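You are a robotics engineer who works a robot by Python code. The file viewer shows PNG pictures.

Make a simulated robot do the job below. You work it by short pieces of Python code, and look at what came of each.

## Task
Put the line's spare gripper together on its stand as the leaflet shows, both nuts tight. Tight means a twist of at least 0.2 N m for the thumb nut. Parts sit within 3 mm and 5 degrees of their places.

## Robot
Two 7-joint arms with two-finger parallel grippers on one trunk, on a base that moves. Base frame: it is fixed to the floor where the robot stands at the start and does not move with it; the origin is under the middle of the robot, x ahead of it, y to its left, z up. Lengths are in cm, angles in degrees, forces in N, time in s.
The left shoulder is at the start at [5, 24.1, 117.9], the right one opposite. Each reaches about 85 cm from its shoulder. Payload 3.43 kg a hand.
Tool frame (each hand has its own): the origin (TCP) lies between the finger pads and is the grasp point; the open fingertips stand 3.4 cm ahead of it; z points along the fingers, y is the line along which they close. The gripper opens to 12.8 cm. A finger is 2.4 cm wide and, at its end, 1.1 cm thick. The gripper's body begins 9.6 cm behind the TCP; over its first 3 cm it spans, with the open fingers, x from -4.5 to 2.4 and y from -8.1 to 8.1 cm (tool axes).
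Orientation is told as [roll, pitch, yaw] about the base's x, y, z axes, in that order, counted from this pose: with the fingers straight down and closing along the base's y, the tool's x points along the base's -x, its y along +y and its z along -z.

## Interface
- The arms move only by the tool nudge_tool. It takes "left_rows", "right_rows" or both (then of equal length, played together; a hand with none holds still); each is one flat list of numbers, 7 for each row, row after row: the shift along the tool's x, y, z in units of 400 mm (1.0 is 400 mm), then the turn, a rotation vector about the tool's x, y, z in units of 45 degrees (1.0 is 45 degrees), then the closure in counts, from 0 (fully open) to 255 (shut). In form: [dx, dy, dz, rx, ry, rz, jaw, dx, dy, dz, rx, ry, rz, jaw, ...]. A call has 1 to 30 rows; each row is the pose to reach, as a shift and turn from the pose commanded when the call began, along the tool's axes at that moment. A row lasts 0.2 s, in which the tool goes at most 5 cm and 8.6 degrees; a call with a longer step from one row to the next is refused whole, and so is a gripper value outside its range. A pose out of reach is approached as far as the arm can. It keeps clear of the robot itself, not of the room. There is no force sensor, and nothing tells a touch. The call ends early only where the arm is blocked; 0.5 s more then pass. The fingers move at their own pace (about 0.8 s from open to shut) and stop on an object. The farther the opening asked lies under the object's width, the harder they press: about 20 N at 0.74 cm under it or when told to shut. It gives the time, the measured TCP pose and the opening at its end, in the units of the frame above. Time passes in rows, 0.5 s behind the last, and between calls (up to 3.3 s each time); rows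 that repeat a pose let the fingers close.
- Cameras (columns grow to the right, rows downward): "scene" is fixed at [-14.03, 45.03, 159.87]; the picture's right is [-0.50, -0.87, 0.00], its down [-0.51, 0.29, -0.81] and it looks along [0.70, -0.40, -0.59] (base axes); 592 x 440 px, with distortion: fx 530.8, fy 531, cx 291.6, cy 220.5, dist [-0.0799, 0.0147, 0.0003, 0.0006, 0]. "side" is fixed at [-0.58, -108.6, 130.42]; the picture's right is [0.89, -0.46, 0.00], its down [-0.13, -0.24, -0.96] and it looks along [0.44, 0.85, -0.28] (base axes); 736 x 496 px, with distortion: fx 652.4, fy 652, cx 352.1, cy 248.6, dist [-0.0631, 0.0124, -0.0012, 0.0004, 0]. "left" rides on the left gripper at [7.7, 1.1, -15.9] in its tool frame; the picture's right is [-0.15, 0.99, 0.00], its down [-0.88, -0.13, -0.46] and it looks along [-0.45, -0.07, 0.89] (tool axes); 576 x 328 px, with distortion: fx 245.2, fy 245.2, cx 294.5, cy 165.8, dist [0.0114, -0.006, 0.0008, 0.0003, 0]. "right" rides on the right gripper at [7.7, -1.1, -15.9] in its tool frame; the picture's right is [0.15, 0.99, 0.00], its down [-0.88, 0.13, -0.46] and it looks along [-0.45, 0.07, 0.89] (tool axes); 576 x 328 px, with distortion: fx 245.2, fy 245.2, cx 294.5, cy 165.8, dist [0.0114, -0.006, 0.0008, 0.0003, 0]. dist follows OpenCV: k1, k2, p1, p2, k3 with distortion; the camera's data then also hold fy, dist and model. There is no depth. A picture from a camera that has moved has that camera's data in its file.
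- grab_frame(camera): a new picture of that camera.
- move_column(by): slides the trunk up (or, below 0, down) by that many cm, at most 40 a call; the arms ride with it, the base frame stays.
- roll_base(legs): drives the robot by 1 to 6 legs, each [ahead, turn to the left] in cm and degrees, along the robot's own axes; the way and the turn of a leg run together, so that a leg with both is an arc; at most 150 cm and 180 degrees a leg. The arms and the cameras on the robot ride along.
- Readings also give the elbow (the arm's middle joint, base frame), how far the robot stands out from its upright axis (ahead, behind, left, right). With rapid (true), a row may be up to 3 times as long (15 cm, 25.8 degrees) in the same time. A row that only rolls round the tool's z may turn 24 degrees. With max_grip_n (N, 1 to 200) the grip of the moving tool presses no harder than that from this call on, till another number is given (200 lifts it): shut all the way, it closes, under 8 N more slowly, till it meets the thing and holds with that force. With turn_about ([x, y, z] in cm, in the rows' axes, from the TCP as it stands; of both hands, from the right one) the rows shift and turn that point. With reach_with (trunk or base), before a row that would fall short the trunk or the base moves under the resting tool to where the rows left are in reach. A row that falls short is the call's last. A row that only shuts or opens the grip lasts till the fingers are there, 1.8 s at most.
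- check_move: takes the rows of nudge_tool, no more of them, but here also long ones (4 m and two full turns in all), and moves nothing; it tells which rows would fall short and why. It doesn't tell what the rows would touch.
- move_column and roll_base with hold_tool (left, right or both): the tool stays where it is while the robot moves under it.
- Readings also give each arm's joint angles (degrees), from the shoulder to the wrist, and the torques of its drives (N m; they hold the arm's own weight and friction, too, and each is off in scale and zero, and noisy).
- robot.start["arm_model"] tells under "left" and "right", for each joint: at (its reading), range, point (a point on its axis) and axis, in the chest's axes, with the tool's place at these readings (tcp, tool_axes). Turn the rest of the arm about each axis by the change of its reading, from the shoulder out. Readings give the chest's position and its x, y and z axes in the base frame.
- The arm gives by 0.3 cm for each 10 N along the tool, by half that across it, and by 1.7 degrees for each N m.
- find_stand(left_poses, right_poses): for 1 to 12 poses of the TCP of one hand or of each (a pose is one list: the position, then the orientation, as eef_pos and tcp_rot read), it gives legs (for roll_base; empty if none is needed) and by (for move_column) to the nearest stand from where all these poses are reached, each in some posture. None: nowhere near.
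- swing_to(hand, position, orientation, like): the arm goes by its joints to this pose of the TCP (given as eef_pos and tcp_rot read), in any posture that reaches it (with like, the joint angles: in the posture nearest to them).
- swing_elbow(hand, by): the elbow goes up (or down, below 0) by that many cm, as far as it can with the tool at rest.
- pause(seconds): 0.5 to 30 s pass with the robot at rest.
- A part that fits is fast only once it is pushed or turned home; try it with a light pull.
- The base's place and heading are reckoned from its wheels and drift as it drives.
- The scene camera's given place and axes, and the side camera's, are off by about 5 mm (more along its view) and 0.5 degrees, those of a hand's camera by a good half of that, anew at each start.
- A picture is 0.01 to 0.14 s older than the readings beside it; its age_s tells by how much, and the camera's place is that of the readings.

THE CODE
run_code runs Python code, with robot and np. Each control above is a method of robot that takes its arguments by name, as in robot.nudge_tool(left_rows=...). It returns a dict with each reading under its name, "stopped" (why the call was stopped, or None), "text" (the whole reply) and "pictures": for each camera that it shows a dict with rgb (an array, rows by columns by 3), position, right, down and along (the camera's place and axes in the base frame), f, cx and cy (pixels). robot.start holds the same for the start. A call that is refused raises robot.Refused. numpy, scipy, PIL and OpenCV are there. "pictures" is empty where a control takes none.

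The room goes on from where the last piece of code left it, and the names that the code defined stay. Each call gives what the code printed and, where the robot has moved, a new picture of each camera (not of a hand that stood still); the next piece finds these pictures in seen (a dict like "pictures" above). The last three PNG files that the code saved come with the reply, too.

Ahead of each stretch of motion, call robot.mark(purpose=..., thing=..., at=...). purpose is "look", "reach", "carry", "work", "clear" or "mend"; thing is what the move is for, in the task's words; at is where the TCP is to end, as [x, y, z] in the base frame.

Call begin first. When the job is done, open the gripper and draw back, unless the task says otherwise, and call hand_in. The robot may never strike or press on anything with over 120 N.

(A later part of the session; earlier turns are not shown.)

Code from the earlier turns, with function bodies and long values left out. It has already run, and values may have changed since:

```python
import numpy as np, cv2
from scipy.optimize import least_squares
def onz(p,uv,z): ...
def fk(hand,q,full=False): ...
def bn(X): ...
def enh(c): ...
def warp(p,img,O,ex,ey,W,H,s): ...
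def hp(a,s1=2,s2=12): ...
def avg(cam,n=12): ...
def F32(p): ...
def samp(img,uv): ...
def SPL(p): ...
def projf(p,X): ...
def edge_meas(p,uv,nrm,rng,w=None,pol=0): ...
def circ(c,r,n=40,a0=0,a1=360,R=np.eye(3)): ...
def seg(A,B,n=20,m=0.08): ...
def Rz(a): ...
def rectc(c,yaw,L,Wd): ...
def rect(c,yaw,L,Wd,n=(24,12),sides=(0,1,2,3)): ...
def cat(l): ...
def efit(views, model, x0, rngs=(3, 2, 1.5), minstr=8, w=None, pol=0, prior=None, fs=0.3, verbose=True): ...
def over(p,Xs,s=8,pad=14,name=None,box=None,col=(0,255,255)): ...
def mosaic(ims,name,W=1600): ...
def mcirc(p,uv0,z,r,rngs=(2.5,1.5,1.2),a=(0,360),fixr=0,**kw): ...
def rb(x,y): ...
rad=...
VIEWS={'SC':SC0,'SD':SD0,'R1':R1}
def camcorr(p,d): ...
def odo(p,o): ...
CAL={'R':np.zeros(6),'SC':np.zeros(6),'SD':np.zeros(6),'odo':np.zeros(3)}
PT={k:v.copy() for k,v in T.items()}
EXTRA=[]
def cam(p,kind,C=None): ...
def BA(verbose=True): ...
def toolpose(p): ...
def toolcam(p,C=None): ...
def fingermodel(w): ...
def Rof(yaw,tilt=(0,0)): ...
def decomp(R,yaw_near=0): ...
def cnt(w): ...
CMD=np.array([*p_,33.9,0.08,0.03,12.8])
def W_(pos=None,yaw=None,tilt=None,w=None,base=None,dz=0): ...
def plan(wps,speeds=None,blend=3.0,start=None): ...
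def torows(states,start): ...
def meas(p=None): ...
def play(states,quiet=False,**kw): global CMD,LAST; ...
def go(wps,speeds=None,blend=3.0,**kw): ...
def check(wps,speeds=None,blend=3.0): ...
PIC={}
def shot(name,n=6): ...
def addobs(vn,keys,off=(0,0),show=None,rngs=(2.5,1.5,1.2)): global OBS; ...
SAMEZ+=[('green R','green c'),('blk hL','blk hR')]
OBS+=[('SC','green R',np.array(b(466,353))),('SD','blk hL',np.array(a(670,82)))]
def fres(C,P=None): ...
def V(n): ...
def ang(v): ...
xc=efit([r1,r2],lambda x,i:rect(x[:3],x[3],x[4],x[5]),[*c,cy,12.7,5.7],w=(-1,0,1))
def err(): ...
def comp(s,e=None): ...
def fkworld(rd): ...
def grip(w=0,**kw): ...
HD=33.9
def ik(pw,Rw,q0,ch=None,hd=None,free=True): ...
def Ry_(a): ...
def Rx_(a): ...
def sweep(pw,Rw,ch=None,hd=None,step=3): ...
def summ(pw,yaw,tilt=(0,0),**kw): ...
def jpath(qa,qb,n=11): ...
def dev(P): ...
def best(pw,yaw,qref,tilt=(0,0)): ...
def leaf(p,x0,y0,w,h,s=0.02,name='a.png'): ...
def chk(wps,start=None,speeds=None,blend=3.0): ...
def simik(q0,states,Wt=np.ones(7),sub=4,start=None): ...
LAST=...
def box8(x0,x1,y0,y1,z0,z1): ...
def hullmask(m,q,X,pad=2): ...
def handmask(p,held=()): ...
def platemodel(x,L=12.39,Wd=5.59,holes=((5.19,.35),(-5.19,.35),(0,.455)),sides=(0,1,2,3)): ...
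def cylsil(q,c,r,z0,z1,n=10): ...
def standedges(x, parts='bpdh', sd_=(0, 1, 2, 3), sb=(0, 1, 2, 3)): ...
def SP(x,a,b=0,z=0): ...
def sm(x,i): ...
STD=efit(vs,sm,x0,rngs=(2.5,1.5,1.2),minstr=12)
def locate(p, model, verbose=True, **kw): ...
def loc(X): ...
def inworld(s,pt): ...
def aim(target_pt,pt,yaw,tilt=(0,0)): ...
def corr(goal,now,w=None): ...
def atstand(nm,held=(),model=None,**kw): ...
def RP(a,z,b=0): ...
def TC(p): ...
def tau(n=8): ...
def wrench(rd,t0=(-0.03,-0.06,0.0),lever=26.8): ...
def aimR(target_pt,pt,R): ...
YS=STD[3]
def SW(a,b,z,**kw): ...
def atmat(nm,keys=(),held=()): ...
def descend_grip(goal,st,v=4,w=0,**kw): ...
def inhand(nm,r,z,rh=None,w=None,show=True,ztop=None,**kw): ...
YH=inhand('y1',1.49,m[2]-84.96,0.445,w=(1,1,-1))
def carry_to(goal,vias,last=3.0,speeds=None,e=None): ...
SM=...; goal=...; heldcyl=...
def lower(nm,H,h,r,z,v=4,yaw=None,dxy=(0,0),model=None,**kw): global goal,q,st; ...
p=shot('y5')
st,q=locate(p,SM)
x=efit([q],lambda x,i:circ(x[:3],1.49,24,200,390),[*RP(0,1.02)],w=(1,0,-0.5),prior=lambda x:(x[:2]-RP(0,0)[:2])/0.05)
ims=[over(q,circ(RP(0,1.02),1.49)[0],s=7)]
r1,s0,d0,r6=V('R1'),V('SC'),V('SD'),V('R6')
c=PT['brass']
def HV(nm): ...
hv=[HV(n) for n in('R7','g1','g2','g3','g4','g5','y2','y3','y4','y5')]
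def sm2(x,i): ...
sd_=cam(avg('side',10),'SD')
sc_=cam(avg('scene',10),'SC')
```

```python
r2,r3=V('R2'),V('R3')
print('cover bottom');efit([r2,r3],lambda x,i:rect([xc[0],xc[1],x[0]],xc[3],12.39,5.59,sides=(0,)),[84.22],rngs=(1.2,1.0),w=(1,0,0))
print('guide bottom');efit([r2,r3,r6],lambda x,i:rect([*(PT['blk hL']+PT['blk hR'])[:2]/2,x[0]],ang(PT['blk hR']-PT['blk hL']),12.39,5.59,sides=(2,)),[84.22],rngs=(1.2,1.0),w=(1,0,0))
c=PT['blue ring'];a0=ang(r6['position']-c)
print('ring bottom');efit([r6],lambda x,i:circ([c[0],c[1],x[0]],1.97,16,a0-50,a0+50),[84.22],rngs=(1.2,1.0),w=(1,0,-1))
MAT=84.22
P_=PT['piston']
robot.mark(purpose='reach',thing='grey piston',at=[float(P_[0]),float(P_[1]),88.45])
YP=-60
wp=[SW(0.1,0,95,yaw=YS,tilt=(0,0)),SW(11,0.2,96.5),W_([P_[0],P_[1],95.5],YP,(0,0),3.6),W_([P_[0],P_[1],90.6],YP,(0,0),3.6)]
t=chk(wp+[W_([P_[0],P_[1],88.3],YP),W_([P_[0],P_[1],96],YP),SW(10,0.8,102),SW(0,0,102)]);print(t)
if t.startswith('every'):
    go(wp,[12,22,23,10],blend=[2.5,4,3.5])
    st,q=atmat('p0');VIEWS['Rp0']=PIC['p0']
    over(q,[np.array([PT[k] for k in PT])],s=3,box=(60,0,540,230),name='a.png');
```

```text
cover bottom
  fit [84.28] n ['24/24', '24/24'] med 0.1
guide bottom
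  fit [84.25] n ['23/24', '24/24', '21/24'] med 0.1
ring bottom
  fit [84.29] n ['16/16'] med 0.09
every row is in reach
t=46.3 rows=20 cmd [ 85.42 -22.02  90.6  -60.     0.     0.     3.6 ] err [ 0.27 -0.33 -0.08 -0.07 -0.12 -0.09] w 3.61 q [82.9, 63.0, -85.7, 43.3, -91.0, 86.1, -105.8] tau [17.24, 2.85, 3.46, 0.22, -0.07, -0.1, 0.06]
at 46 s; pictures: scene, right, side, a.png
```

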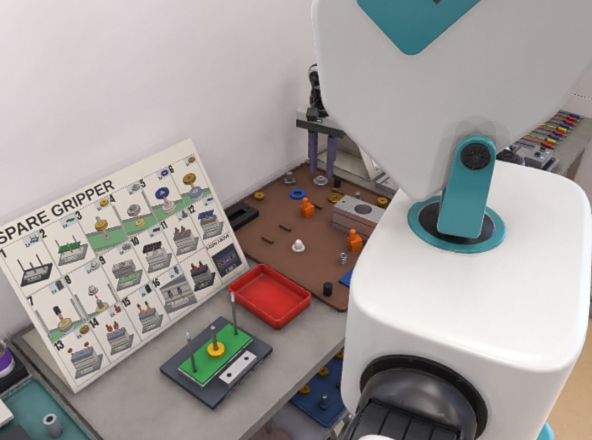

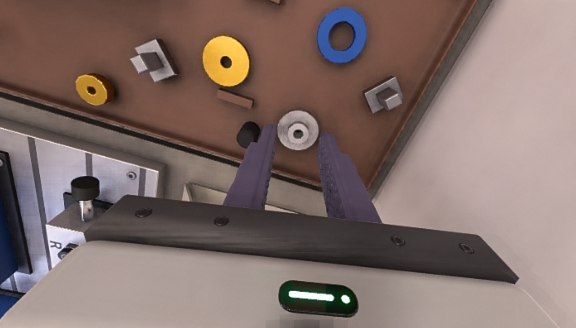

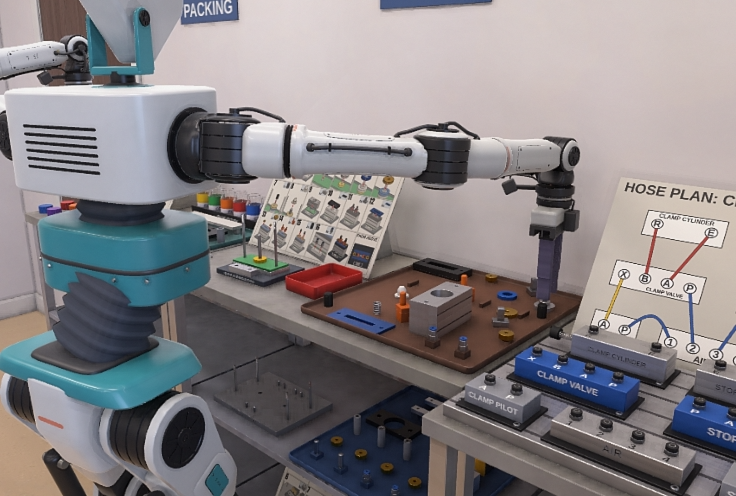

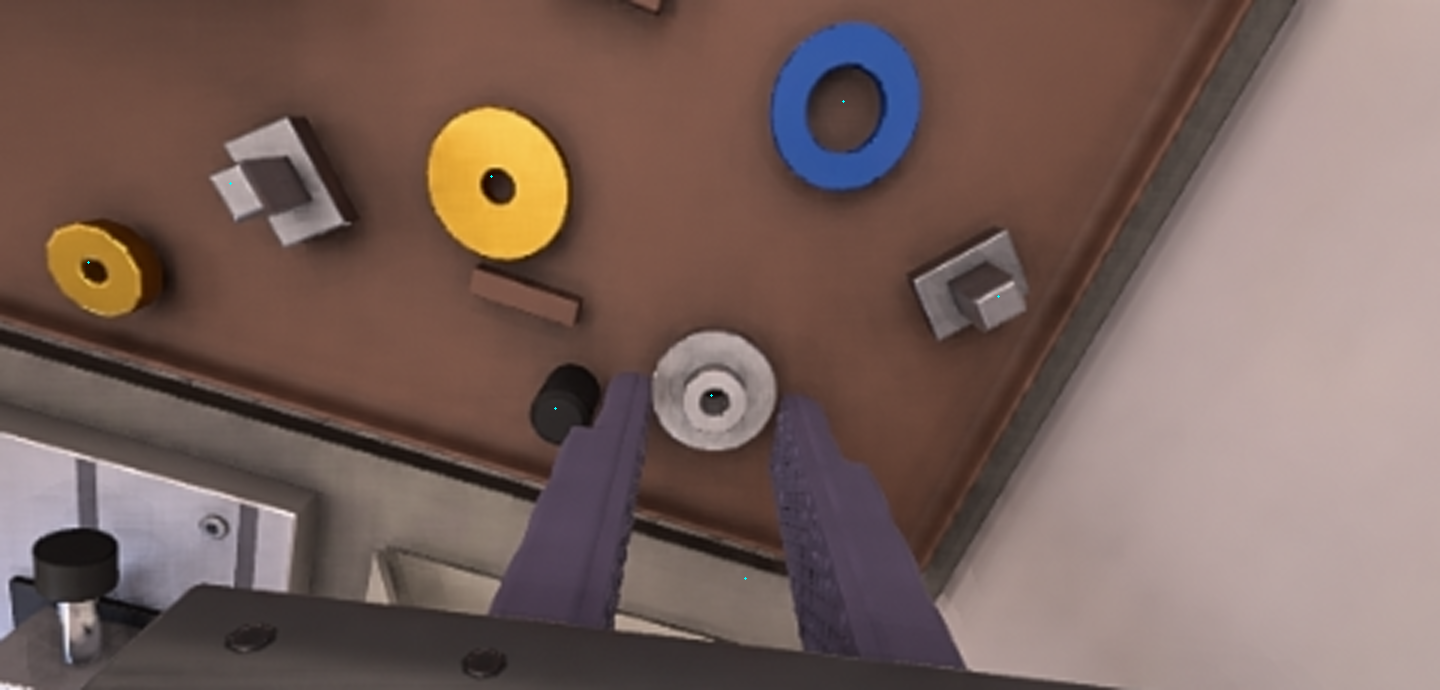

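```python
import inspect
PVS={}
def BA(verbose=True):
    names=sorted({k for v,k,uv in OBS});hv=[v for v in VIEWS if v[0]=='R' and any(o[0]==v for o in OBS)]
    pv0=getattr(BA,'pv',{})
    x0=np.concatenate([CAL['R'],CAL['SC'],CAL['SD'],CAL['odo']]+[PV.get(v,np.zeros(6)) for v in hv]+[PT[k] for k in names])
    idx={k:i for i,k in enumerate(names)};byv={}
    for v,k,uv in OBS: byv.setdefault(v,[]).append((idx[k],uv))
    byv={v:(np.array([a for a,b in l]),np.array([b for a,b in l])) for v,l in byv.items()}
    sg=np.array([PVS.get(v,[.04,.04,.04,.07,.07,.07]) for v in hv])
    def unpack(x):
        C={'R':x[:6],'SC':x[6:12],'SD':x[12:18],'odo':x[18:21]};pv=x[21:21+6*len(hv)].reshape(-1,6);P=x[21+6*len(hv):].reshape(-1,3);return C,pv,P
    def res(x,rep=False):
        C,pv,P=unpack(x);r=[]
        for v,(ii,uv) in byv.items():
            if v[0]=='R': q=cam(camcorr(VIEWS[v],pv[hv.index(v)]),'R',C);s=0.15
            else: q=cam(VIEWS[v],v[:2],C);s=0.25 if v[:2]=='SC' else 0.35
            e=projf(q,P[ii])-uv;r.append(e.ravel()/s)
            if rep: print(v,'rms',np.sqrt((e**2).mean()).round(2),'pv',pv[hv.index(v)] if v[0]=='R' else '',[(names[i],np.round(ee,1).tolist()) for i,ee in zip(ii,e) if np.abs(ee).max()>3*s])
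        r+= [C['R']/.3,C['SC']/np.array([.5,.5,.9,.5,.5,.5]),C['SD']/np.array([.5,.5,.9,.5,.5,.5]),C['odo']/np.array([.7,.7,.5]),(pv/sg).ravel()]
        r.append(np.array([(P[idx[a],2]-P[idx[b],2])/0.02 for a,b in SAMEZ if a in idx and b in idx]))
        for f in EXTRA: r.append(np.atleast_1d(f(C,{k:P[i] for k,i in idx.items()})))
        r.append((P.ravel()-x0[21+6*len(hv):])*1e-2)
        return np.concatenate(r)
    sol=least_squares(res,x0,loss='soft_l1',f_scale=2.0,max_nfev=30);C,pv,P=unpack(sol.x)
    if verbose: res(sol.x,True);print({k:np.round(v,3).tolist() for k,v in C.items()})
    return C,{v:pv[i] for i,v in enumerate(hv)},{k:P[i] for k,i in idx.items()}
PV={'R1':np.array([-.01,0,-.03,.02,-.01,-.11]),'R2':np.array([0,.01,.03,-.03,0,0]),'R3':np.array([0,-.05,-.02,.05,0,.07]),'R7':np.array([-.02,.02,0,-.03,-.02,-.01]),'R4':np.array([.04,-.01,0,.01,.05,.03]),'R5':np.array([-.01,-.01,-.01,.02,-.01,.01]),'R6':np.array([0,.01,.01,-.02,-.01,0])}
BA.pv=PV
rad['piston']=.45;rad['brass']=.45;rad['nut2']=.32
ims=addobs('Rp0',['piston','brass','nut2','blue ring'],off=(1.6,2.5))
OBS+=[('Rp0','jaw1 top',np.array([60+999/3-.5,308/3-.5])),('Rp0','jaw2 top',np.array([60+236/3-.5,193/3-.5]))]
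PVS['Rp0']=[.15,.15,.15,.15,.15,.15]
C_,pv_,P2=BA()
for k in('piston','brass','nut2','blue ring','jaw1 top','jaw2 top','cap2 top','rodC base'): print(k,PT[k],P2[k])
print(meas(PIC['p0']),LAST['right_eef_pos'],fkworld(LAST)[0],LAST['chest position'],meas())
```

```text
Rp0 piston d [0.9  2.35] r 0.449
Rp0 brass d [2.17 3.34] r 0.468
Rp0 nut2 d [1.84 3.01] r 0.343
Rp0 blue ring d [0.84 3.1 ] r 1.06
R1 rms 0.07 pv [-0.01  0.   -0.04  0.03 -0.02 -0.13] []
SC rms 0.16 pv  []
SD rms 0.25 pv  []
R2 rms 0.06 pv [ 0.    0.01  0.03 -0.04  0.    0.  ] []
R3 rms 0.04 pv [ 0.01 -0.04 -0.01  0.05  0.02  0.08] []
R7 rms 0.02 pv [-0.02  0.02  0.   -0.03 -0.03 -0.01] []
R4 rms 0.04 pv [ 0.04 -0.01 -0.    0.02  0.05  0.03] []
R5 rms 0.04 pv [-0.01 -0.01 -0.01  0.02 -0.01  0.02] []
R6 rms 0.03 pv [-0.    0.01  0.02 -0.03 -0.01  0.01] []
Rp0 rms 0.03 pv [-0.08 -0.17 -0.06  0.06  0.03 -0.  ] []
{'R': [-0.163, 0.249, -0.514, -0.056, -0.129, 0.209], 'SC': [0.324, 0.238, 1.342, 0.15, 0.125, 0.119], 'SD': [-0.165, 0.079, 0.584, -0.264, -0.011, 0.152], 'odo': [-0.237, -0.26, -0.23]}
piston [ 85.42 -22.02  85.87] [ 85.44 -22.02  85.86]
brass [ 76.97 -21.01  85.03] [ 77.06 -21.03  84.97]
nut2 [ 69.31 -29.77  85.56] [ 69.35 -29.8   85.54]
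blue ring [ 83.32 -13.75  84.95] [ 83.33 -13.76  84.93]
jaw1 top [ 89.18 -14.85  87.65] [ 89.25 -14.94  87.62]
jaw2 top [ 72.52 -24.47  87.65] [ 72.55 -24.48  87.62]
cap2 top [ 81.89 -24.9   86.75] [ 81.93 -24.93  86.72]
rodC base [45.23 25.29 86.13] [45.22 25.29 86.11]
[ 85.69 -22.34  90.52 -60.07  -0.12  -0.09] [85.71, -22.34, 90.51] [ 85.72 -22.22  90.57] [10.54, 3.15, 117.95] [ 85.69 -22.34  90.52 -60.07  -0.12  -0.09]
at 46 s; pictures: none, as the robot has not moved
```

```python
def adopt(C,pv,P):
    for k in C: CAL[k]=C[k].copy()
    PV.update(pv);PT.update(P)
for k in('piston','brass','nut2','blue ring','jaw1 top','jaw2 top','cap2 top'): PT[k]=P2[k]
PV['Rp0']=pv_['Rp0']
st,q=meas(PIC['p0']),HV('p0')
x=efit([q],lambda x,i:cat([circ([x[0],x[1],x[2]],.95),circ([x[0],x[1],x[2]],.45,24),circ([x[0],x[1],x[2]-.9],1.96)]),[*onz(q,(298,133.4),85.9)],prior=lambda x:(x[2]-85.9)/0.03)
descend_grip(np.array([x[0],x[1],x[2]-0.78+3.4,YP,0,0]),st)
p=shot('p1');tq=TC(p);m=meas(p)
def pistonm(x,i): return cat([circ(x[:3],.95,14,-50,50),circ(x[:3],.95,14,130,230),circ(x[:3],.45,24),circ(x[:3]+[0,0,x[3]],1.96,14,-40,40),circ(x[:3]+[0,0,x[3]],1.96,14,140,220)])
PH=efit([tq],pistonm,[0,0,m[2]-x[2],.9],prior=lambda y:[(y[2]-(m[2]-x[2]))/0.03]);im0=over(tq,pistonm(PH,0)[0],s=9,pad=10);PH=PH[:3]
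if 1.6<LAST['right_gripper_width']<2.0:
    goal=aim(RP(0,7.15),PH+[0,0,1.6],YS)
    robot.mark(purpose='carry',thing='grey piston',at=[float(goal[0]),float(goal[1]),91.6])
    carry_to(goal,[W_(dz=9),SW(10,0.8,102.4,yaw=YS)],last=4.6)
    st,q=atstand('p2',heldcyl(PH,2.0,1.6),SM);print(st-goal,loc(inworld(st,PH+[0,0,1.6])),wrench(LAST))
    tq=TC(PIC['p2']);x=efit([tq],pistonm,[*PH,.9],prior=lambda y:[(y[2]-PH[2])/0.03])
    mosaic([im0,over(q,circ(RP(0,6.6),.38,12)[0],s=9,pad=32)],'a.png')
```

```text
fit [ 85.62 -22.14  85.9 ] n ['96/104'] med 0.1
t=48.8 rows=7 cmd [ 85.35 -21.81  88.6  -59.93   0.12   0.09   0.  ] err [ 0.05 -0.16  0.19 -0.13 -0.    0.15] w 1.79 q [80.7, 62.5, -85.6, 42.9, -90.0, 84.4, -105.8] tau [16.68, 3.41, 3.46, 0.0, -0.03, 0.06, 0.01]
  fit [-0.26 -0.01  2.89  0.82] n ['75/80'] med 0.28
t=53.7 rows=22 cmd [ 45.04  25.54  97.81 -67.41   0.     0.1    0.  ] err [ 0.08  0.02 -0.11  0.09 -0.07 -0.04] w 1.79 q [93.1, 14.7, -87.7, 97.0, -86.6, 92.9, 3.7] tau [21.2, 0.25, 5.4, -0.13, 0.0, -0.01, 0.01]
  locate d [ 0.   -0.08  0.05 -0.04 -0.01 -0.02] n 186
[-0.07  0.03 -0.09  0.07 -0.11  0.06] [-0.01 -0.05  7.06] (array([0.03, 0.05, 0.01]), array([-0.19,  0.1 ]))
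  fit [-0.24 -0.02  2.89  0.81] n ['75/80'] med 0.21
at 54 s; pictures: scene, right, side, a.png
```

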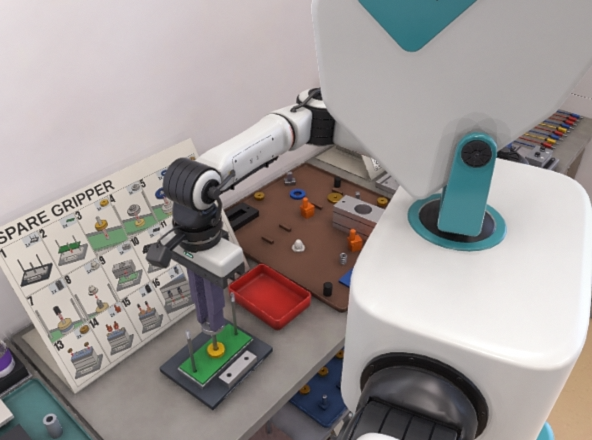

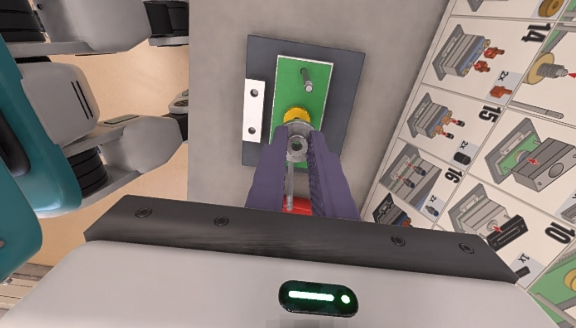

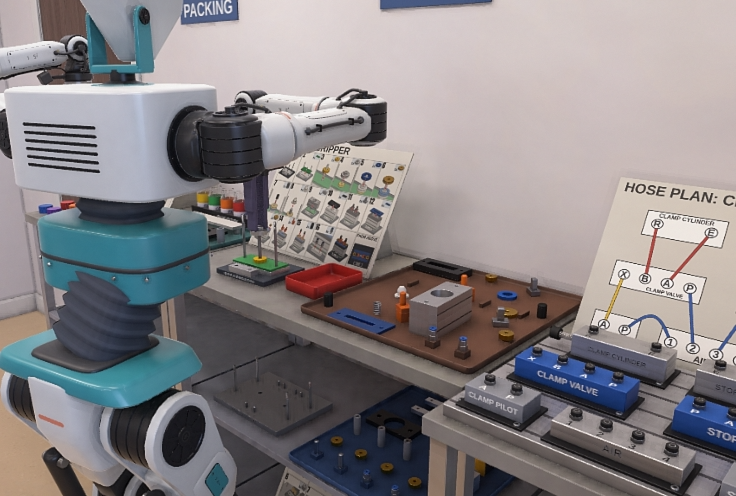

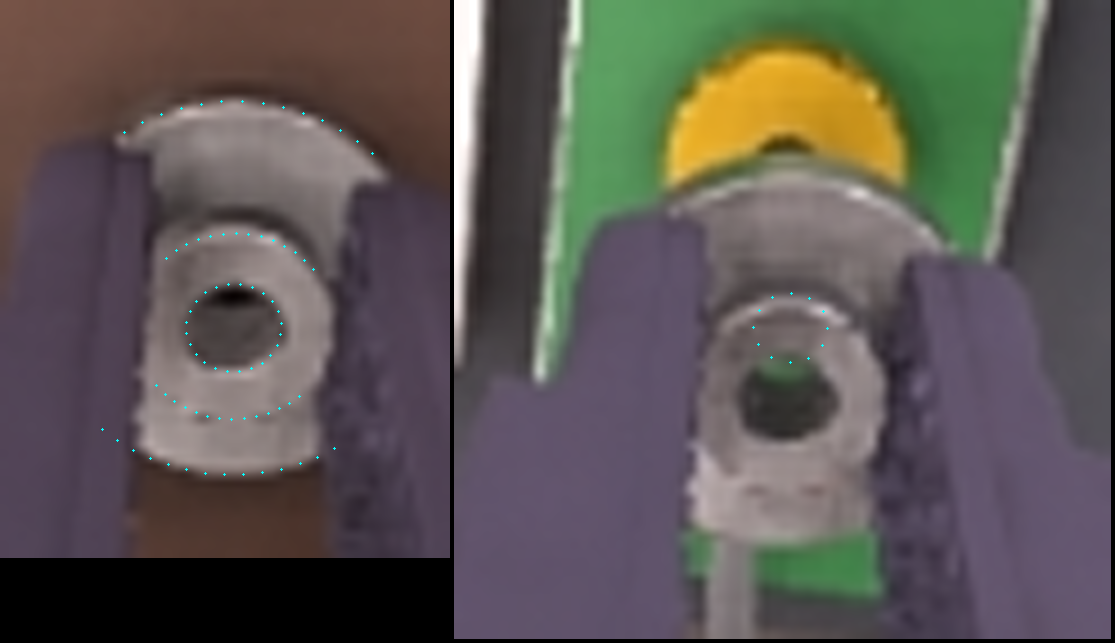

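```python
PH=(PH+x[:3])/2
lower('p3',PH,1.6,2.0,4.6,v=3)
tq=TC(PIC['p3']);x=efit([tq],pistonm,[*PH,.82],prior=lambda y:[(y[2]-PH[2])/0.03])
if np.linalg.norm(wrench(LAST)[1])<2.5 and np.linalg.norm(x[:2]-PH[:2])<0.08:
    lower('p4',PH,1.6,2.0,1.17,v=4)
    tq=TC(PIC['p4']);x=efit([tq],pistonm,[*PH,.82],prior=lambda y:[(y[2]-PH[2])/0.03])
sd_=cam(avg('side',8),'SD')
mosaic([over(tq,pistonm(x,0)[0],s=9,pad=10),over(sd_,[circ(RP(0,z),r,20)[0] for z,r in((1.15,1.49),(1.9,1.96))],s=13,pad=12,col=(255,0,0))],'a.png')
```

```text
t=55.5 rows=7 cmd [ 45.12  25.5   95.34 -67.48   0.11   0.04   0.  ] err [-0.01  0.12  0.08  0.19 -0.19 -0.09] w 1.79 q [90.9, 14.9, -89.5, 97.3, -89.0, 90.8, 3.7] tau [19.41, 0.5, 5.19, 0.14, 0.0, -0.13, -0.01]
  locate d [ 0.06 -0.16 -0.04 -0.    0.01 -0.04] n 185
  off goal [-0.04  0.03  0.1   0.08 -0.08 -0.04] part bottom [ 0.01 -0.03  4.7 ] side load [0.25 0.13]
  fit [-0.29  0.03  2.89  0.94] n ['74/80'] med 0.29
t=57.1 rows=7 cmd [ 45.17  25.47  91.82 -67.56   0.19   0.08   0.  ] err [ 0.06  0.07  0.17 -0.09  0.13  0.07] w 1.79 q [87.7, 15.2, -91.9, 97.4, -92.5, 87.6, 4.0] tau [15.09, 0.03, 2.42, -0.15, -0.14, 0.4, 0.05]
  locate d [ 0.   -0.05  0.1  -0.1   0.02 -0.14] n 186
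  off goal [ 0.01  0.03  0.24 -0.37  0.22  0.18] part bottom [-0.01  0.02  1.41] side load [-1.69 -0.52]
  fit [-0.28  0.03  2.89  0.91] n ['66/80'] med 0.26
at 57 s; pictures: scene, right, side, a.png
```

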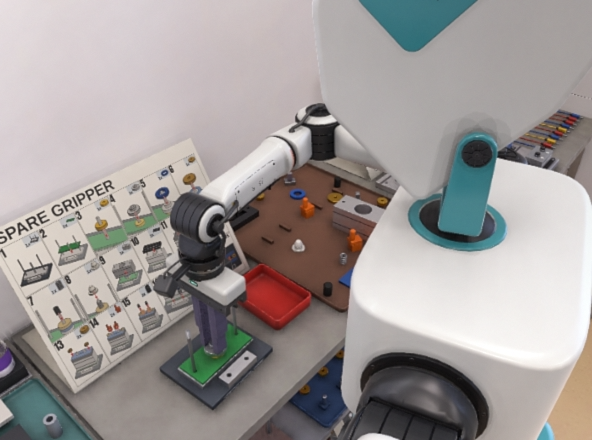

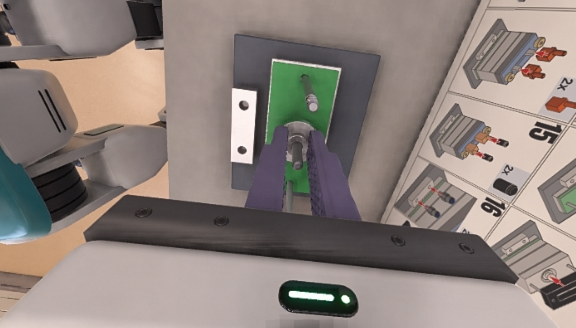

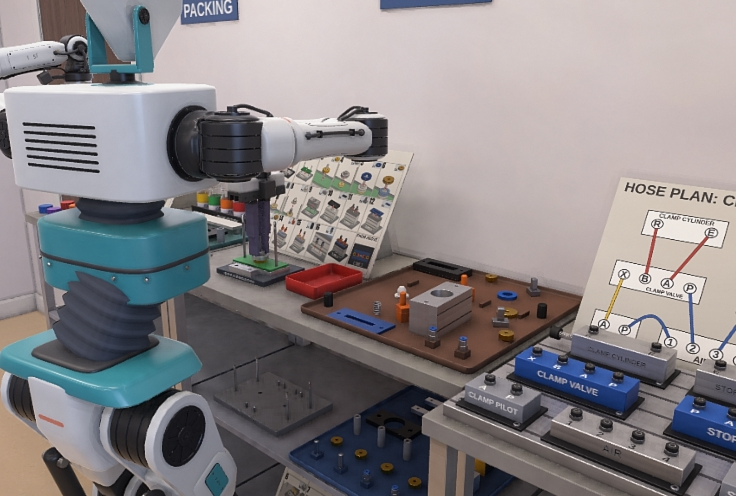

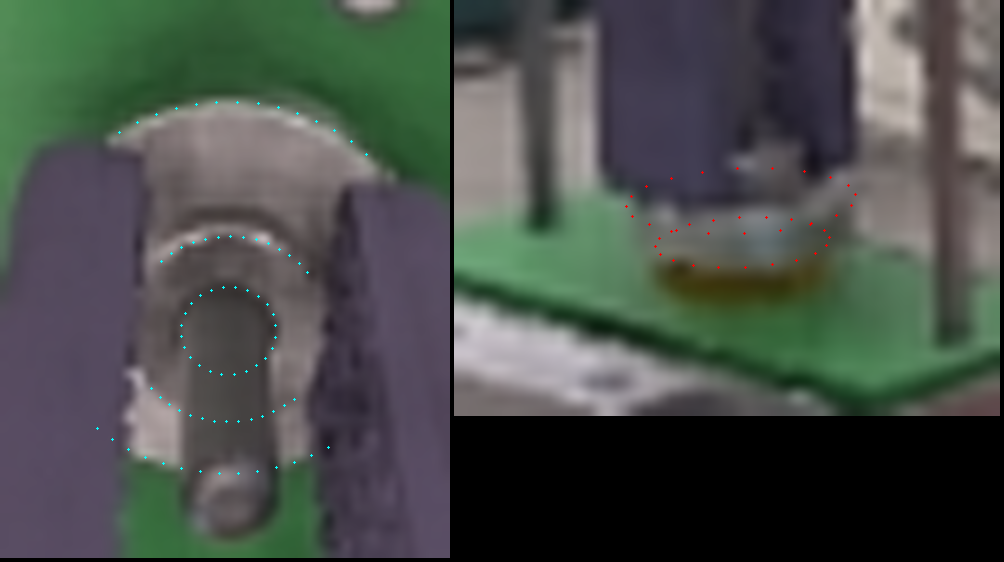

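```python
robot.mark(purpose='clear',thing='grey piston',at=[float(CMD[0]),float(CMD[1]),96])
grip(3.6)
B_=PT['blue ring'];YB=-50
robot.mark(purpose='reach',thing='blue seal ring',at=[float(B_[0]),float(B_[1]),87.85])
def reach(wp,after,speeds=None,blend=None):
    t=chk(wp+after)
    if not t.startswith('every'): print(t);return False
    go(wp,speeds or [12]+[23]*(len(wp)-2)+[9],blend=blend or [2]+[4]*(len(wp)-3)+[3]);return True
BACK=[SW(10,0.8,102,yaw=YS,tilt=(0,0)),SW(0,0,102,yaw=YS,tilt=(0,0))]
wp=[SW(0.1,0,95.5,yaw=YS,tilt=(0,0)),SW(11,0.2,96.5),W_([B_[0],B_[1],95],YB,(0,0),5.3),W_([B_[0],B_[1],89.6],YB,(0,0),5.3)]
if reach(wp,[W_([B_[0],B_[1],87.8],YB),W_([B_[0],B_[1],96],YB)]+BACK):
    st,q=atmat('b0')
    x=efit([q],lambda x,i:cat([circ(x[:3],1.97),circ(x[:3],1.05)]),[*B_],rngs=(4,2,1.5),w=(-1,0,1),prior=lambda x:(x[2]-84.95)/0.03)
    print(st);over(q,cat([circ(x[:3],1.97),circ(x[:3],1.05)])[0],s=5,pad=60,name='a.png');
```

```text
t=57.9 rows=1 cmd [ 45.17  25.47  91.82 -67.56   0.19   0.08   3.6 ] err [ 0.12  0.    0.14 -0.32  0.35 -0.11] w 3.53 q [87.6, 15.5, -92.0, 97.7, -92.8, 87.4, 4.1] tau [15.43, -0.12, 3.27, 0.64, 0.24, -0.07, 0.02]
t=62.3 rows=18 cmd [ 83.33 -13.76  89.6  -50.     0.     0.     5.3 ] err [-0.14 -0.2   0.26  0.14 -0.18  0.33] w 5.28 q [82.6, 61.4, -87.0, 56.9, -91.1, 85.4, -100.6] tau [17.87, 1.16, 4.23, -0.19, 0.01, -0.08, -0.06]
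  fit [ 83.38 -13.85  84.69] n ['73/80'] med 0.16
[ 83.19 -13.96  89.86 -49.86  -0.18   0.33]
at 62 s; pictures: scene, right, side, a.png
```

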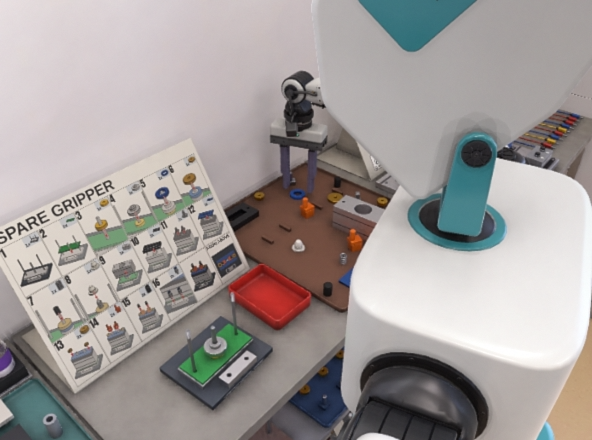

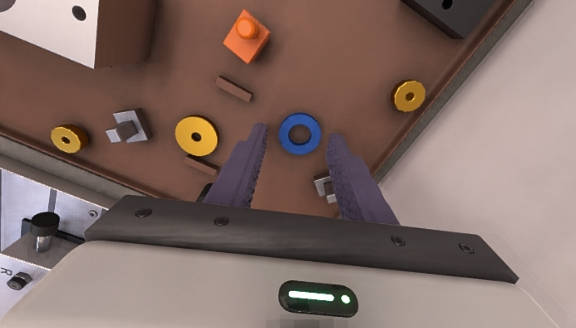

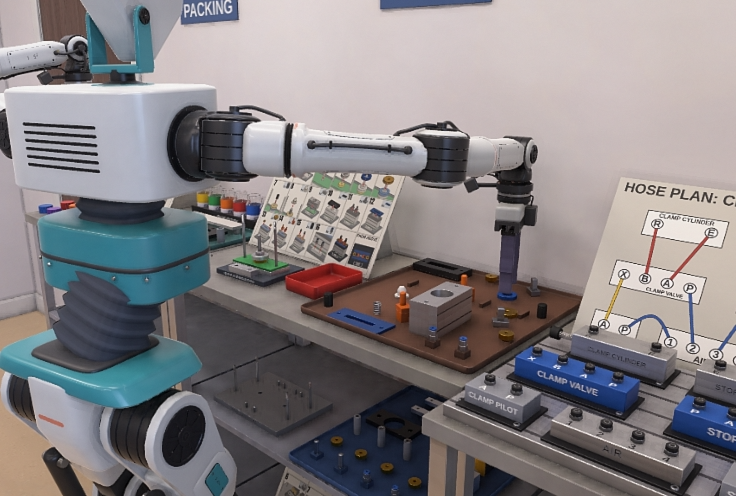

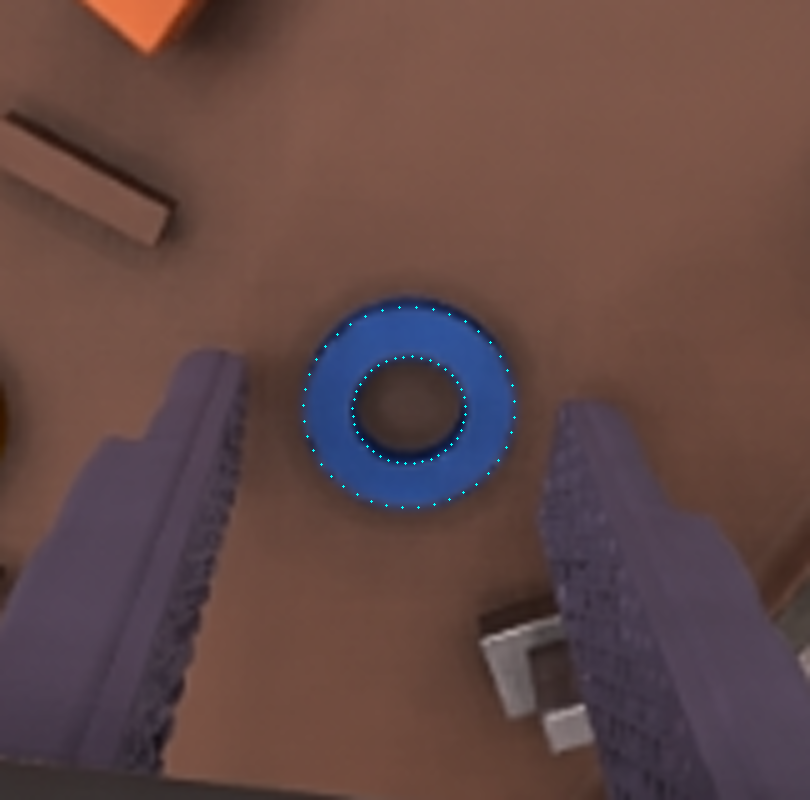

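```python
x=efit([q],lambda x,i:cat([circ([x[0],x[1],84.95],x[2]),circ([x[0],x[1],84.95],x[3])]),[x[0]-.05,x[1]+.06,1.95,1.04],w=(-1,0,1))
descend_grip(np.array([x[0],x[1],87.86,YB,0,0]),st)
def inhand(nm,r,z,rh=None,w=None,x0=(0,0),arc=50,**kw):
    p=shot(nm);tq=TC(p)
    def mod(x,i):
        l=[circ([x[0],x[1],z],r,14,-arc,arc),circ([x[0],x[1],z],r,14,180-arc,180+arc)]
        if rh: l.append(circ([x[0],x[1],z],rh,24))
        return cat(l)
    x=efit([tq],mod,list(x0),w=w,**kw);inhand.im=over(tq,mod(x,0)[0],s=9,pad=10)
    return np.array([x[0],x[1],z])
m=meas();BH=inhand('b1',x[2],m[2]-84.95,x[3],w=(-1,0,1));im0=inhand.im;print(BH)
if 3.6<LAST['right_gripper_width']<4.0:
    goal=aim(RP(0,3.5),BH+[0,0,0.68],YS)
    robot.mark(purpose='carry',thing='blue seal ring',at=[float(goal[0]),float(goal[1]),91.7])
    carry_to(goal,[W_(dz=9),SW(10,0.8,101.8,yaw=YS)],last=8.4)
    st,q=atstand('b2',heldcyl(BH,2.0,.7),SM);print(st-goal,loc(inworld(st,BH+[0,0,.68])),wrench(LAST))
    inhand('b2b',x[2],BH[2],None,w=(-1,0,1),x0=BH[:2])
    sd_=cam(avg('side',8),'SD')
    mosaic([im0,over(q,[circ(RP(0,2.9),.95,24)[0],circ(RP(0,6.6),.25,12)[0]],s=9,pad=22),over(sd_,[circ(RP(0,z),r,20)[0] for z,r in((2.9,.95),(2.0,1.96))],s=13,pad=12,col=(255,0,0))],'a.png')
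```

```text
fit [ 83.26 -13.76   1.98   0.98] n ['80/80'] med 0.25
t=64.6 rows=7 cmd [ 83.4  -13.56  87.6  -50.14   0.18  -0.33   0.  ] err [-0.03 -0.09  0.25 -0.06 -0.18 -0.03] w 3.86 q [82.0, 61.1, -90.4, 56.9, -89.5, 81.4, -100.0] tau [18.28, 2.6, 4.19, 0.12, 0.04, -0.13, 0.01]
  fit [-0.07 -0.02] n ['47/52'] med 0.28
[-0.07 -0.02  2.9 ]
t=69.7 rows=23 cmd [ 45.13  25.37  93.24 -67.41   0.     0.1    0.  ] err [ 0.09 -0.05 -0.04 -0.29 -0.06  0.2 ] w 3.86 q [91.1, 15.4, -92.8, 97.7, -89.0, 87.4, 3.9] tau [20.19, 0.66, 5.15, 0.09, -0.12, -0.12, 0.07]
  locate d [ 0.07 -0.04  0.06 -0.03  0.01 -0.09] n 163
[-0.01 -0.   -0.   -0.38 -0.09  0.31] [ 0.04 -0.02  3.5 ] (array([-0.09, -0.07,  0.07]), array([ 0.24, -0.33]))
  fit [-0.09  0.02] n ['26/28'] med 0.29
at 70 s; pictures: scene, right, side, a.png
```

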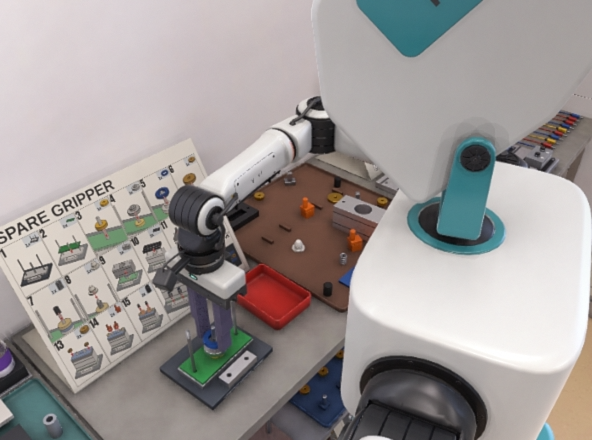

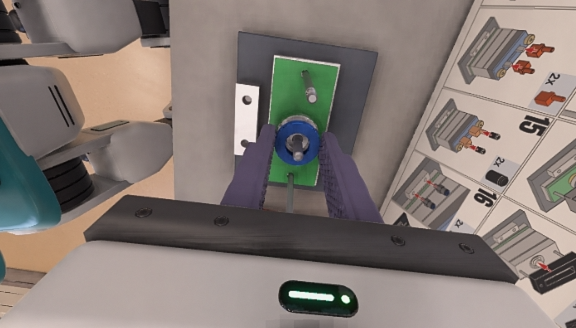

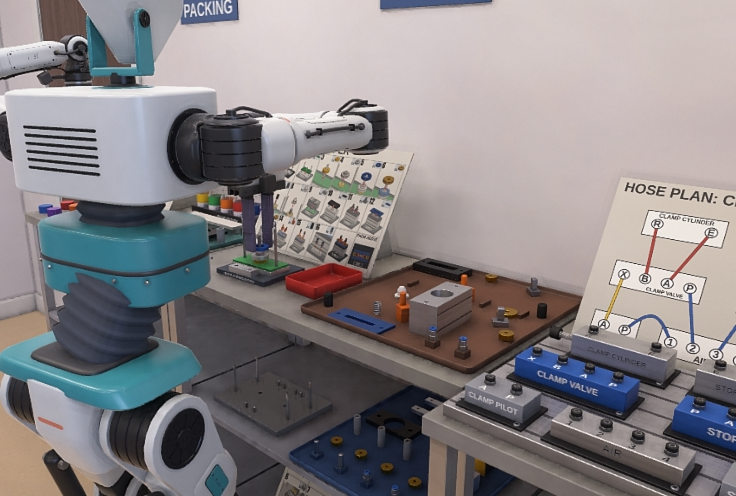

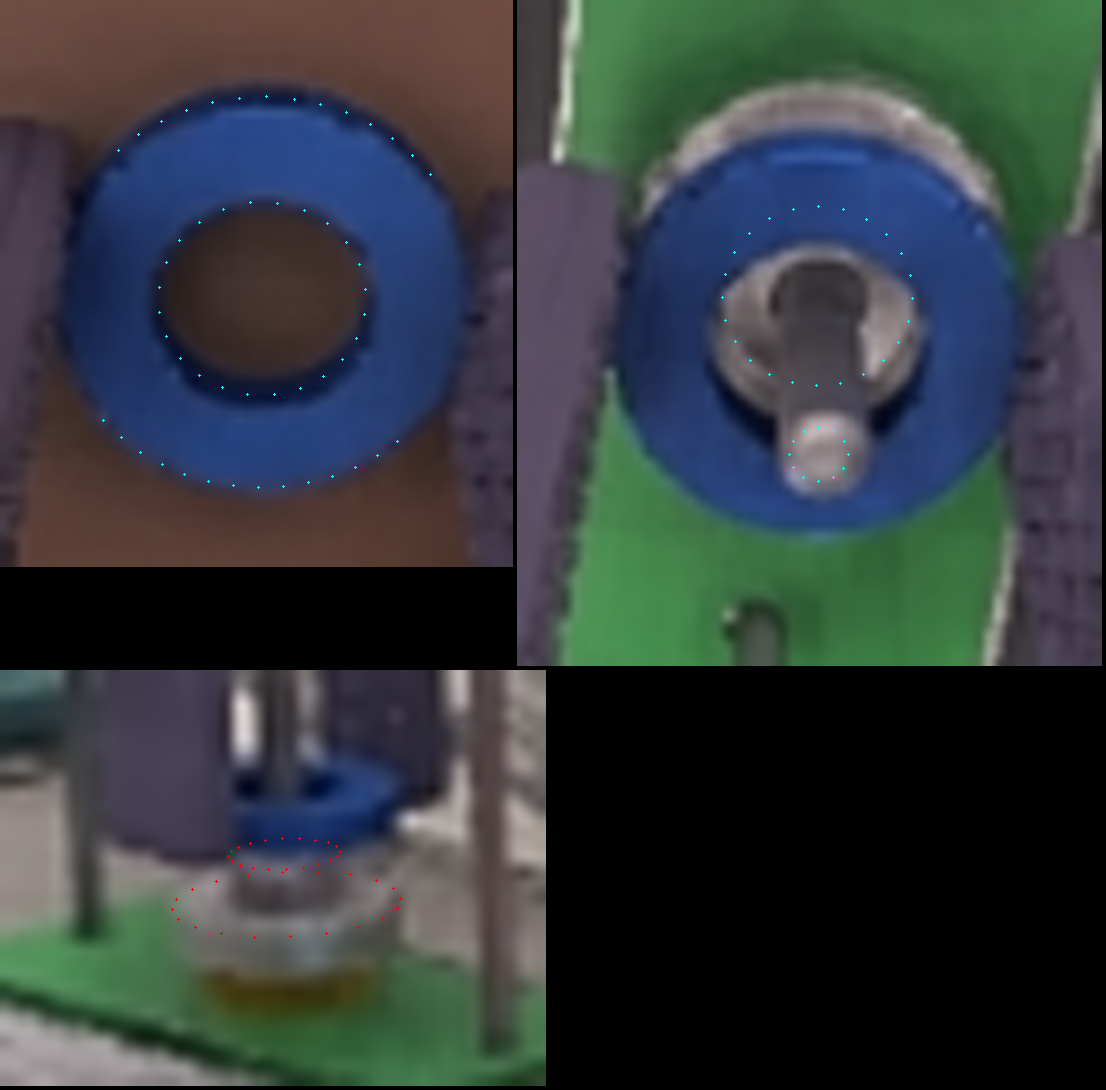

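```python
for nm in('b1','b2'):
    tq=TC(PIC[nm]);xx=efit([tq],lambda x,i:cat([circ([x[0],x[1],2.9],x[2],14,-50,50),circ([x[0],x[1],2.9],x[2],14,130,230),circ([x[0],x[1],2.9],x[3],24)]),[-0.13,0,1.96,1.05],w=(0,0.3,1),rngs=(1,0.8))
    if nm=='b1': BH[:2]=xx[:2]
def force(rd,ref):
    p,R,ps,ax=fk('right',rd['right_joint angles'],True);A=Rz(HD);p=p+R[:,2]*3.2
    J=np.cross(ax,(p-ps)/100)@A.T;d=np.array(rd['right_joint torques'])-np.array(ref['right_joint torques'] if isinstance(ref,dict) else ref)
    sg=np.array([.8,1.0,.35,.35,.1,.1,.1]);F=np.linalg.lstsq(-J/sg[:,None],d/sg,rcond=None)[0];return Rz(STD[3]).T@F
REF=LAST
lower('b3',BH,.68,2.0,2.0,v=2,dxy=(0,0.02));print('force',force(LAST,REF))
inhand('b3b',1.96,BH[2],None,w=(0,.3,1),x0=BH[:2],rngs=(1,.8))
sd_=cam(avg('side',8),'SD')
mosaic([inhand.im,over(sd_,[circ(RP(0,z),r,20)[0] for z,r in((2.95,.95),(2.75,1.96))],s=13,pad=12,col=(255,0,0))],'a.png')
```

```text
fit [-0.13  0.    1.95  1.07] n ['51/52'] med 0.12
  fit [-0.17  0.01  2.02  1.06] n ['43/52'] med 0.14
t=71.1 rows=6 cmd [ 45.11  25.42  91.74 -67.03   0.09  -0.21   0.  ] err [ 0.06  0.    0.71 -0.27 -0.32 -0.14] w 3.85 q [90.5, 14.9, -93.6, 97.4, -90.2, 87.0, 3.8] tau [12.45, -1.71, 2.44, -0.3, -0.32, -1.35, -0.04]
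  locate d [ 0.09 -0.12  0.04 -0.03 -0.02 -0.02] n 166
  off goal [ 0.01 -0.02  0.73  0.09 -0.26 -0.37] part bottom [0.09 0.04 2.73] side load [ 4.87 -0.75]
force [ 4.7  -0.42 14.71]
  fit [-0.09  0.01] n ['25/28'] med 0.15
at 71 s; pictures: scene, right, side, a.png
```

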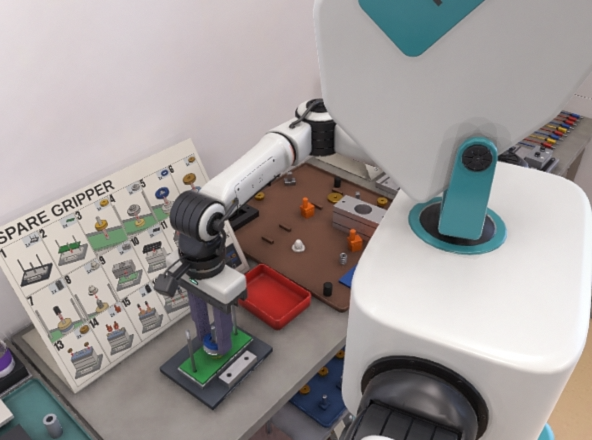

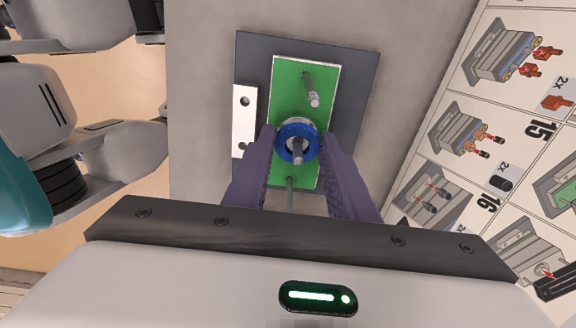

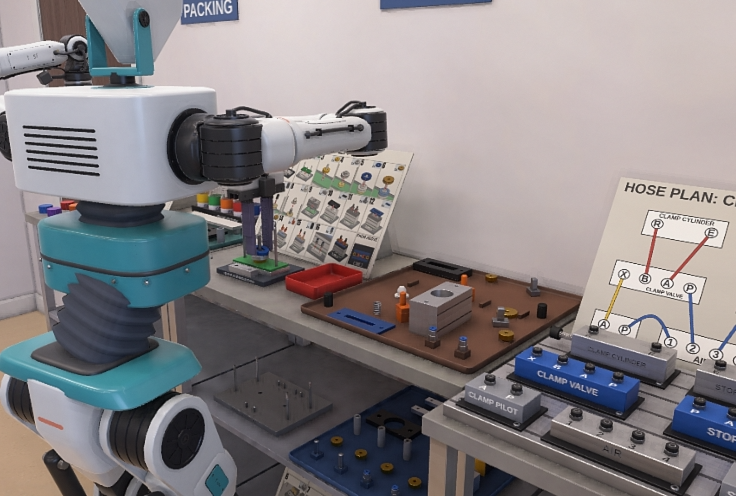

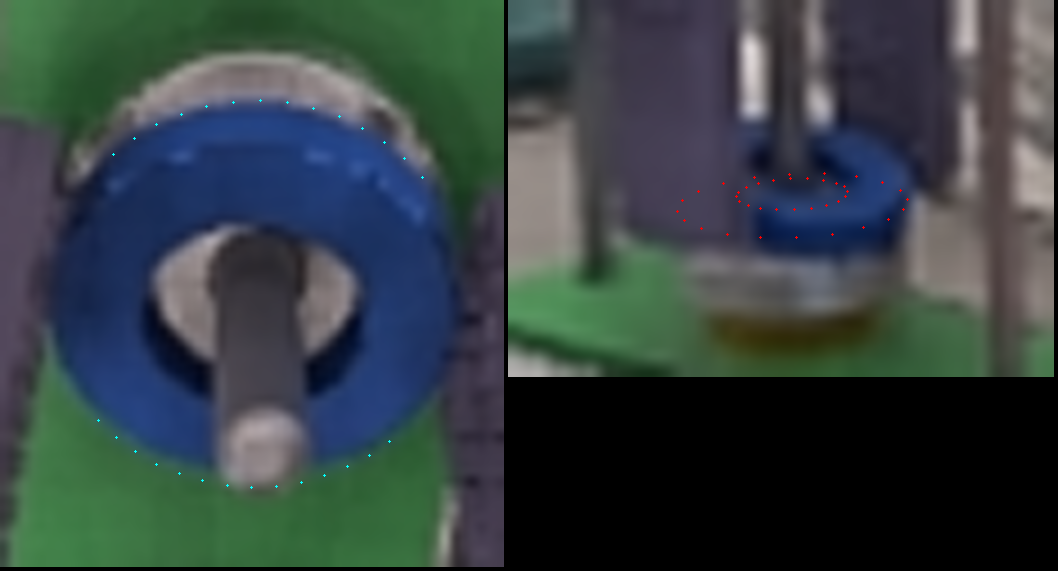

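```python
def ringm(x,i,ro=1.95,ri=1.06):
    R=Ry_(x[3]);c=np.array(x[:3])
    return cat([circ(c,ro,16,-55,55,R),circ(c,ro,8,125,160,R),circ(c,ro,8,200,235,R),circ(c,ri,8,30,90,R),circ(c,ri,8,-90,-30,R),circ(c,ri,8,95,145,R),circ(c,ri,8,215,265,R)])
tq=TC(PIC['b3b']);ims=[]
for t0 in(15,22):
    xr=efit([tq],ringm,[-0.25,0,2.85,t0],w=(-0.3,0.3,1),rngs=(1.5,1,0.8),minstr=4,prior=lambda x:[(x[2]-2.87)*10])
    ims.append(over(tq,ringm(xr,0)[0],s=12,pad=8))
mosaic(ims,'a.png')
```

```text
fit [-0.28  0.01  2.87 11.82] n ['53/64'] med 0.11
  fit [-0.25 -0.    2.87 19.02] n ['48/64'] med 0.23
at 71 s; pictures: a.png
```

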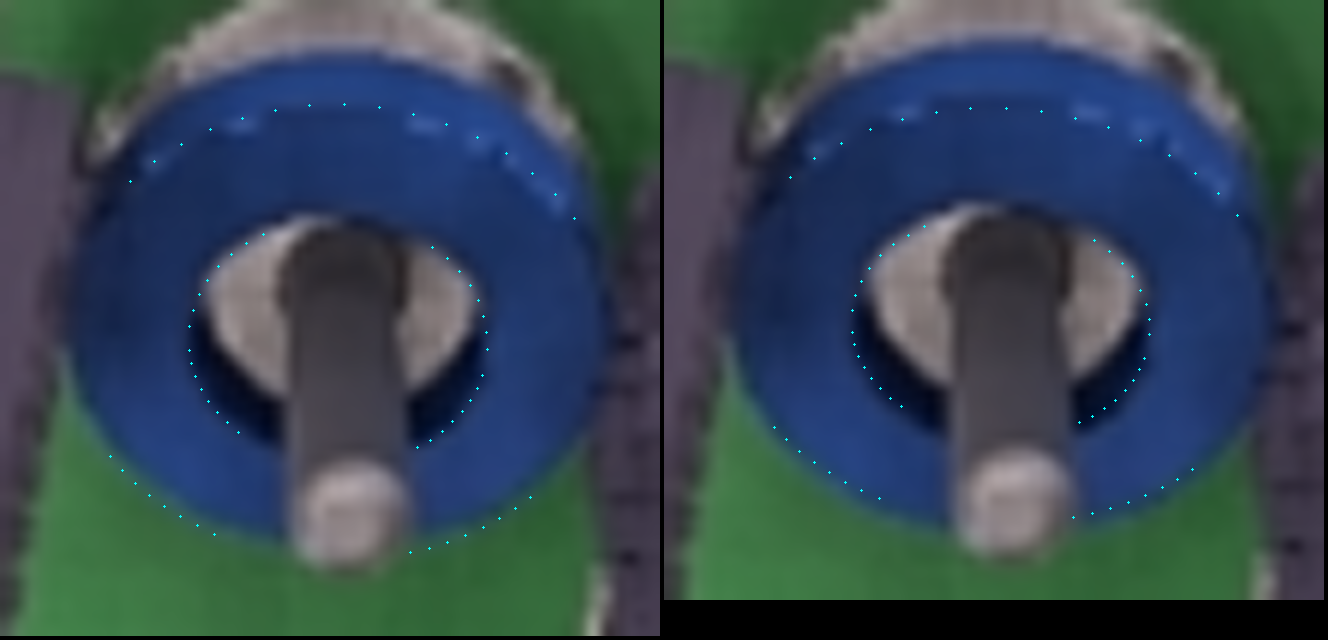

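```python
robot.mark(purpose='mend',thing='blue seal ring',at=[float(v) for v in RP(0,6.4)])
def ringm2(x,i,ro=1.95,ri=1.06):
    R=Ry_(x[3]);c=np.array(x[:3]);cb=c+R[:,2]*x[4]
    return cat([ringm(x,i),circ(cb,ro,14,-45,45,R),circ(cb,ri,7,115,150,R),circ(cb,ri,7,210,245,R)])
xr=efit([tq],ringm2,[-0.26,0,2.87,15.5,.68],rngs=(1,0.8),minstr=4,prior=lambda x:[(x[2]-2.87)*10])
tl0=xr[3];cb=xr[:3]+Ry_(tl0)[:,2]*0.68
Rg=Rof(YS)@Ry_(-tl0)
goal=aimR(RP(-0.03,3.55,0.0),cb,Rg)
g=W_(goal[:3],goal[3],goal[4:6]);g[:6]-=np.array([0.08,-0.02,-0.05,-0.2,0,0])
wp=[W_(dz=1.4),g];print(chk(wp))
go(wp,[3,3],blend=0.5)
st,q=atstand('b4',heldcyl(xr[:3],2.1,.9),SM);print(st-goal,force(LAST,REF))
tq=TC(PIC['b4']);xr=efit([tq],ringm2,xr,rngs=(1,0.8),minstr=4,prior=lambda x:[(x[2]-2.87)*10])
cb=xr[:3]+Ry_(xr[3])[:,2]*0.68;print('ring bottom',loc(inworld(st,cb)),'axis',Rz(YS).T@Rof(st[3],st[4:6])@Ry_(xr[3])[:,2])
sd_=cam(avg('side',8),'SD')
mosaic([over(tq,ringm2(xr,0)[0],s=10,pad=14),over(q,[circ(RP(0,2.95),.95,24)[0],circ(RP(0,2.95),.45,16)[0],circ(RP(0,2.1),1.96,40)[0],circ(RP(0,6.6),.25,12)[0]],s=10,pad=8),over(sd_,[circ(RP(0,z),r,20)[0] for z,r in((2.95,.95),(2.1,1.96))],s=13,pad=12,col=(255,0,0))],'a.png')
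```

```text
fit [-0.26  0.01  2.87 14.37  0.72] n ['81/92'] med 0.12
every row is in reach
t=73.3 rows=6 cmd [ 44.82  26.13  93.19 -67.21 -13.27  -5.52   0.  ] err [-0.04 -0.05  0.09 -0.1  -0.01 -0.09] w 3.83 q [93.1, 2.6, -96.6, 84.2, -85.7, 98.3, 2.4] tau [20.41, -0.28, 4.89, -0.31, -0.04, 0.33, -0.03]
  locate d [ 0.35  0.06  0.08  0.01  0.64 -0.  ] n 158
[0.08 0.03 0.16 0.17 0.   0.54] [-1.47  0.15 -0.89]
  fit [-0.24  0.01  2.87 14.91  0.71] n ['78/92'] med 0.11
ring bottom [-0.02  0.06  3.7 ] axis [-0.01 -0.01 -1.  ]
at 73 s; pictures: scene, right, side, a.png
```

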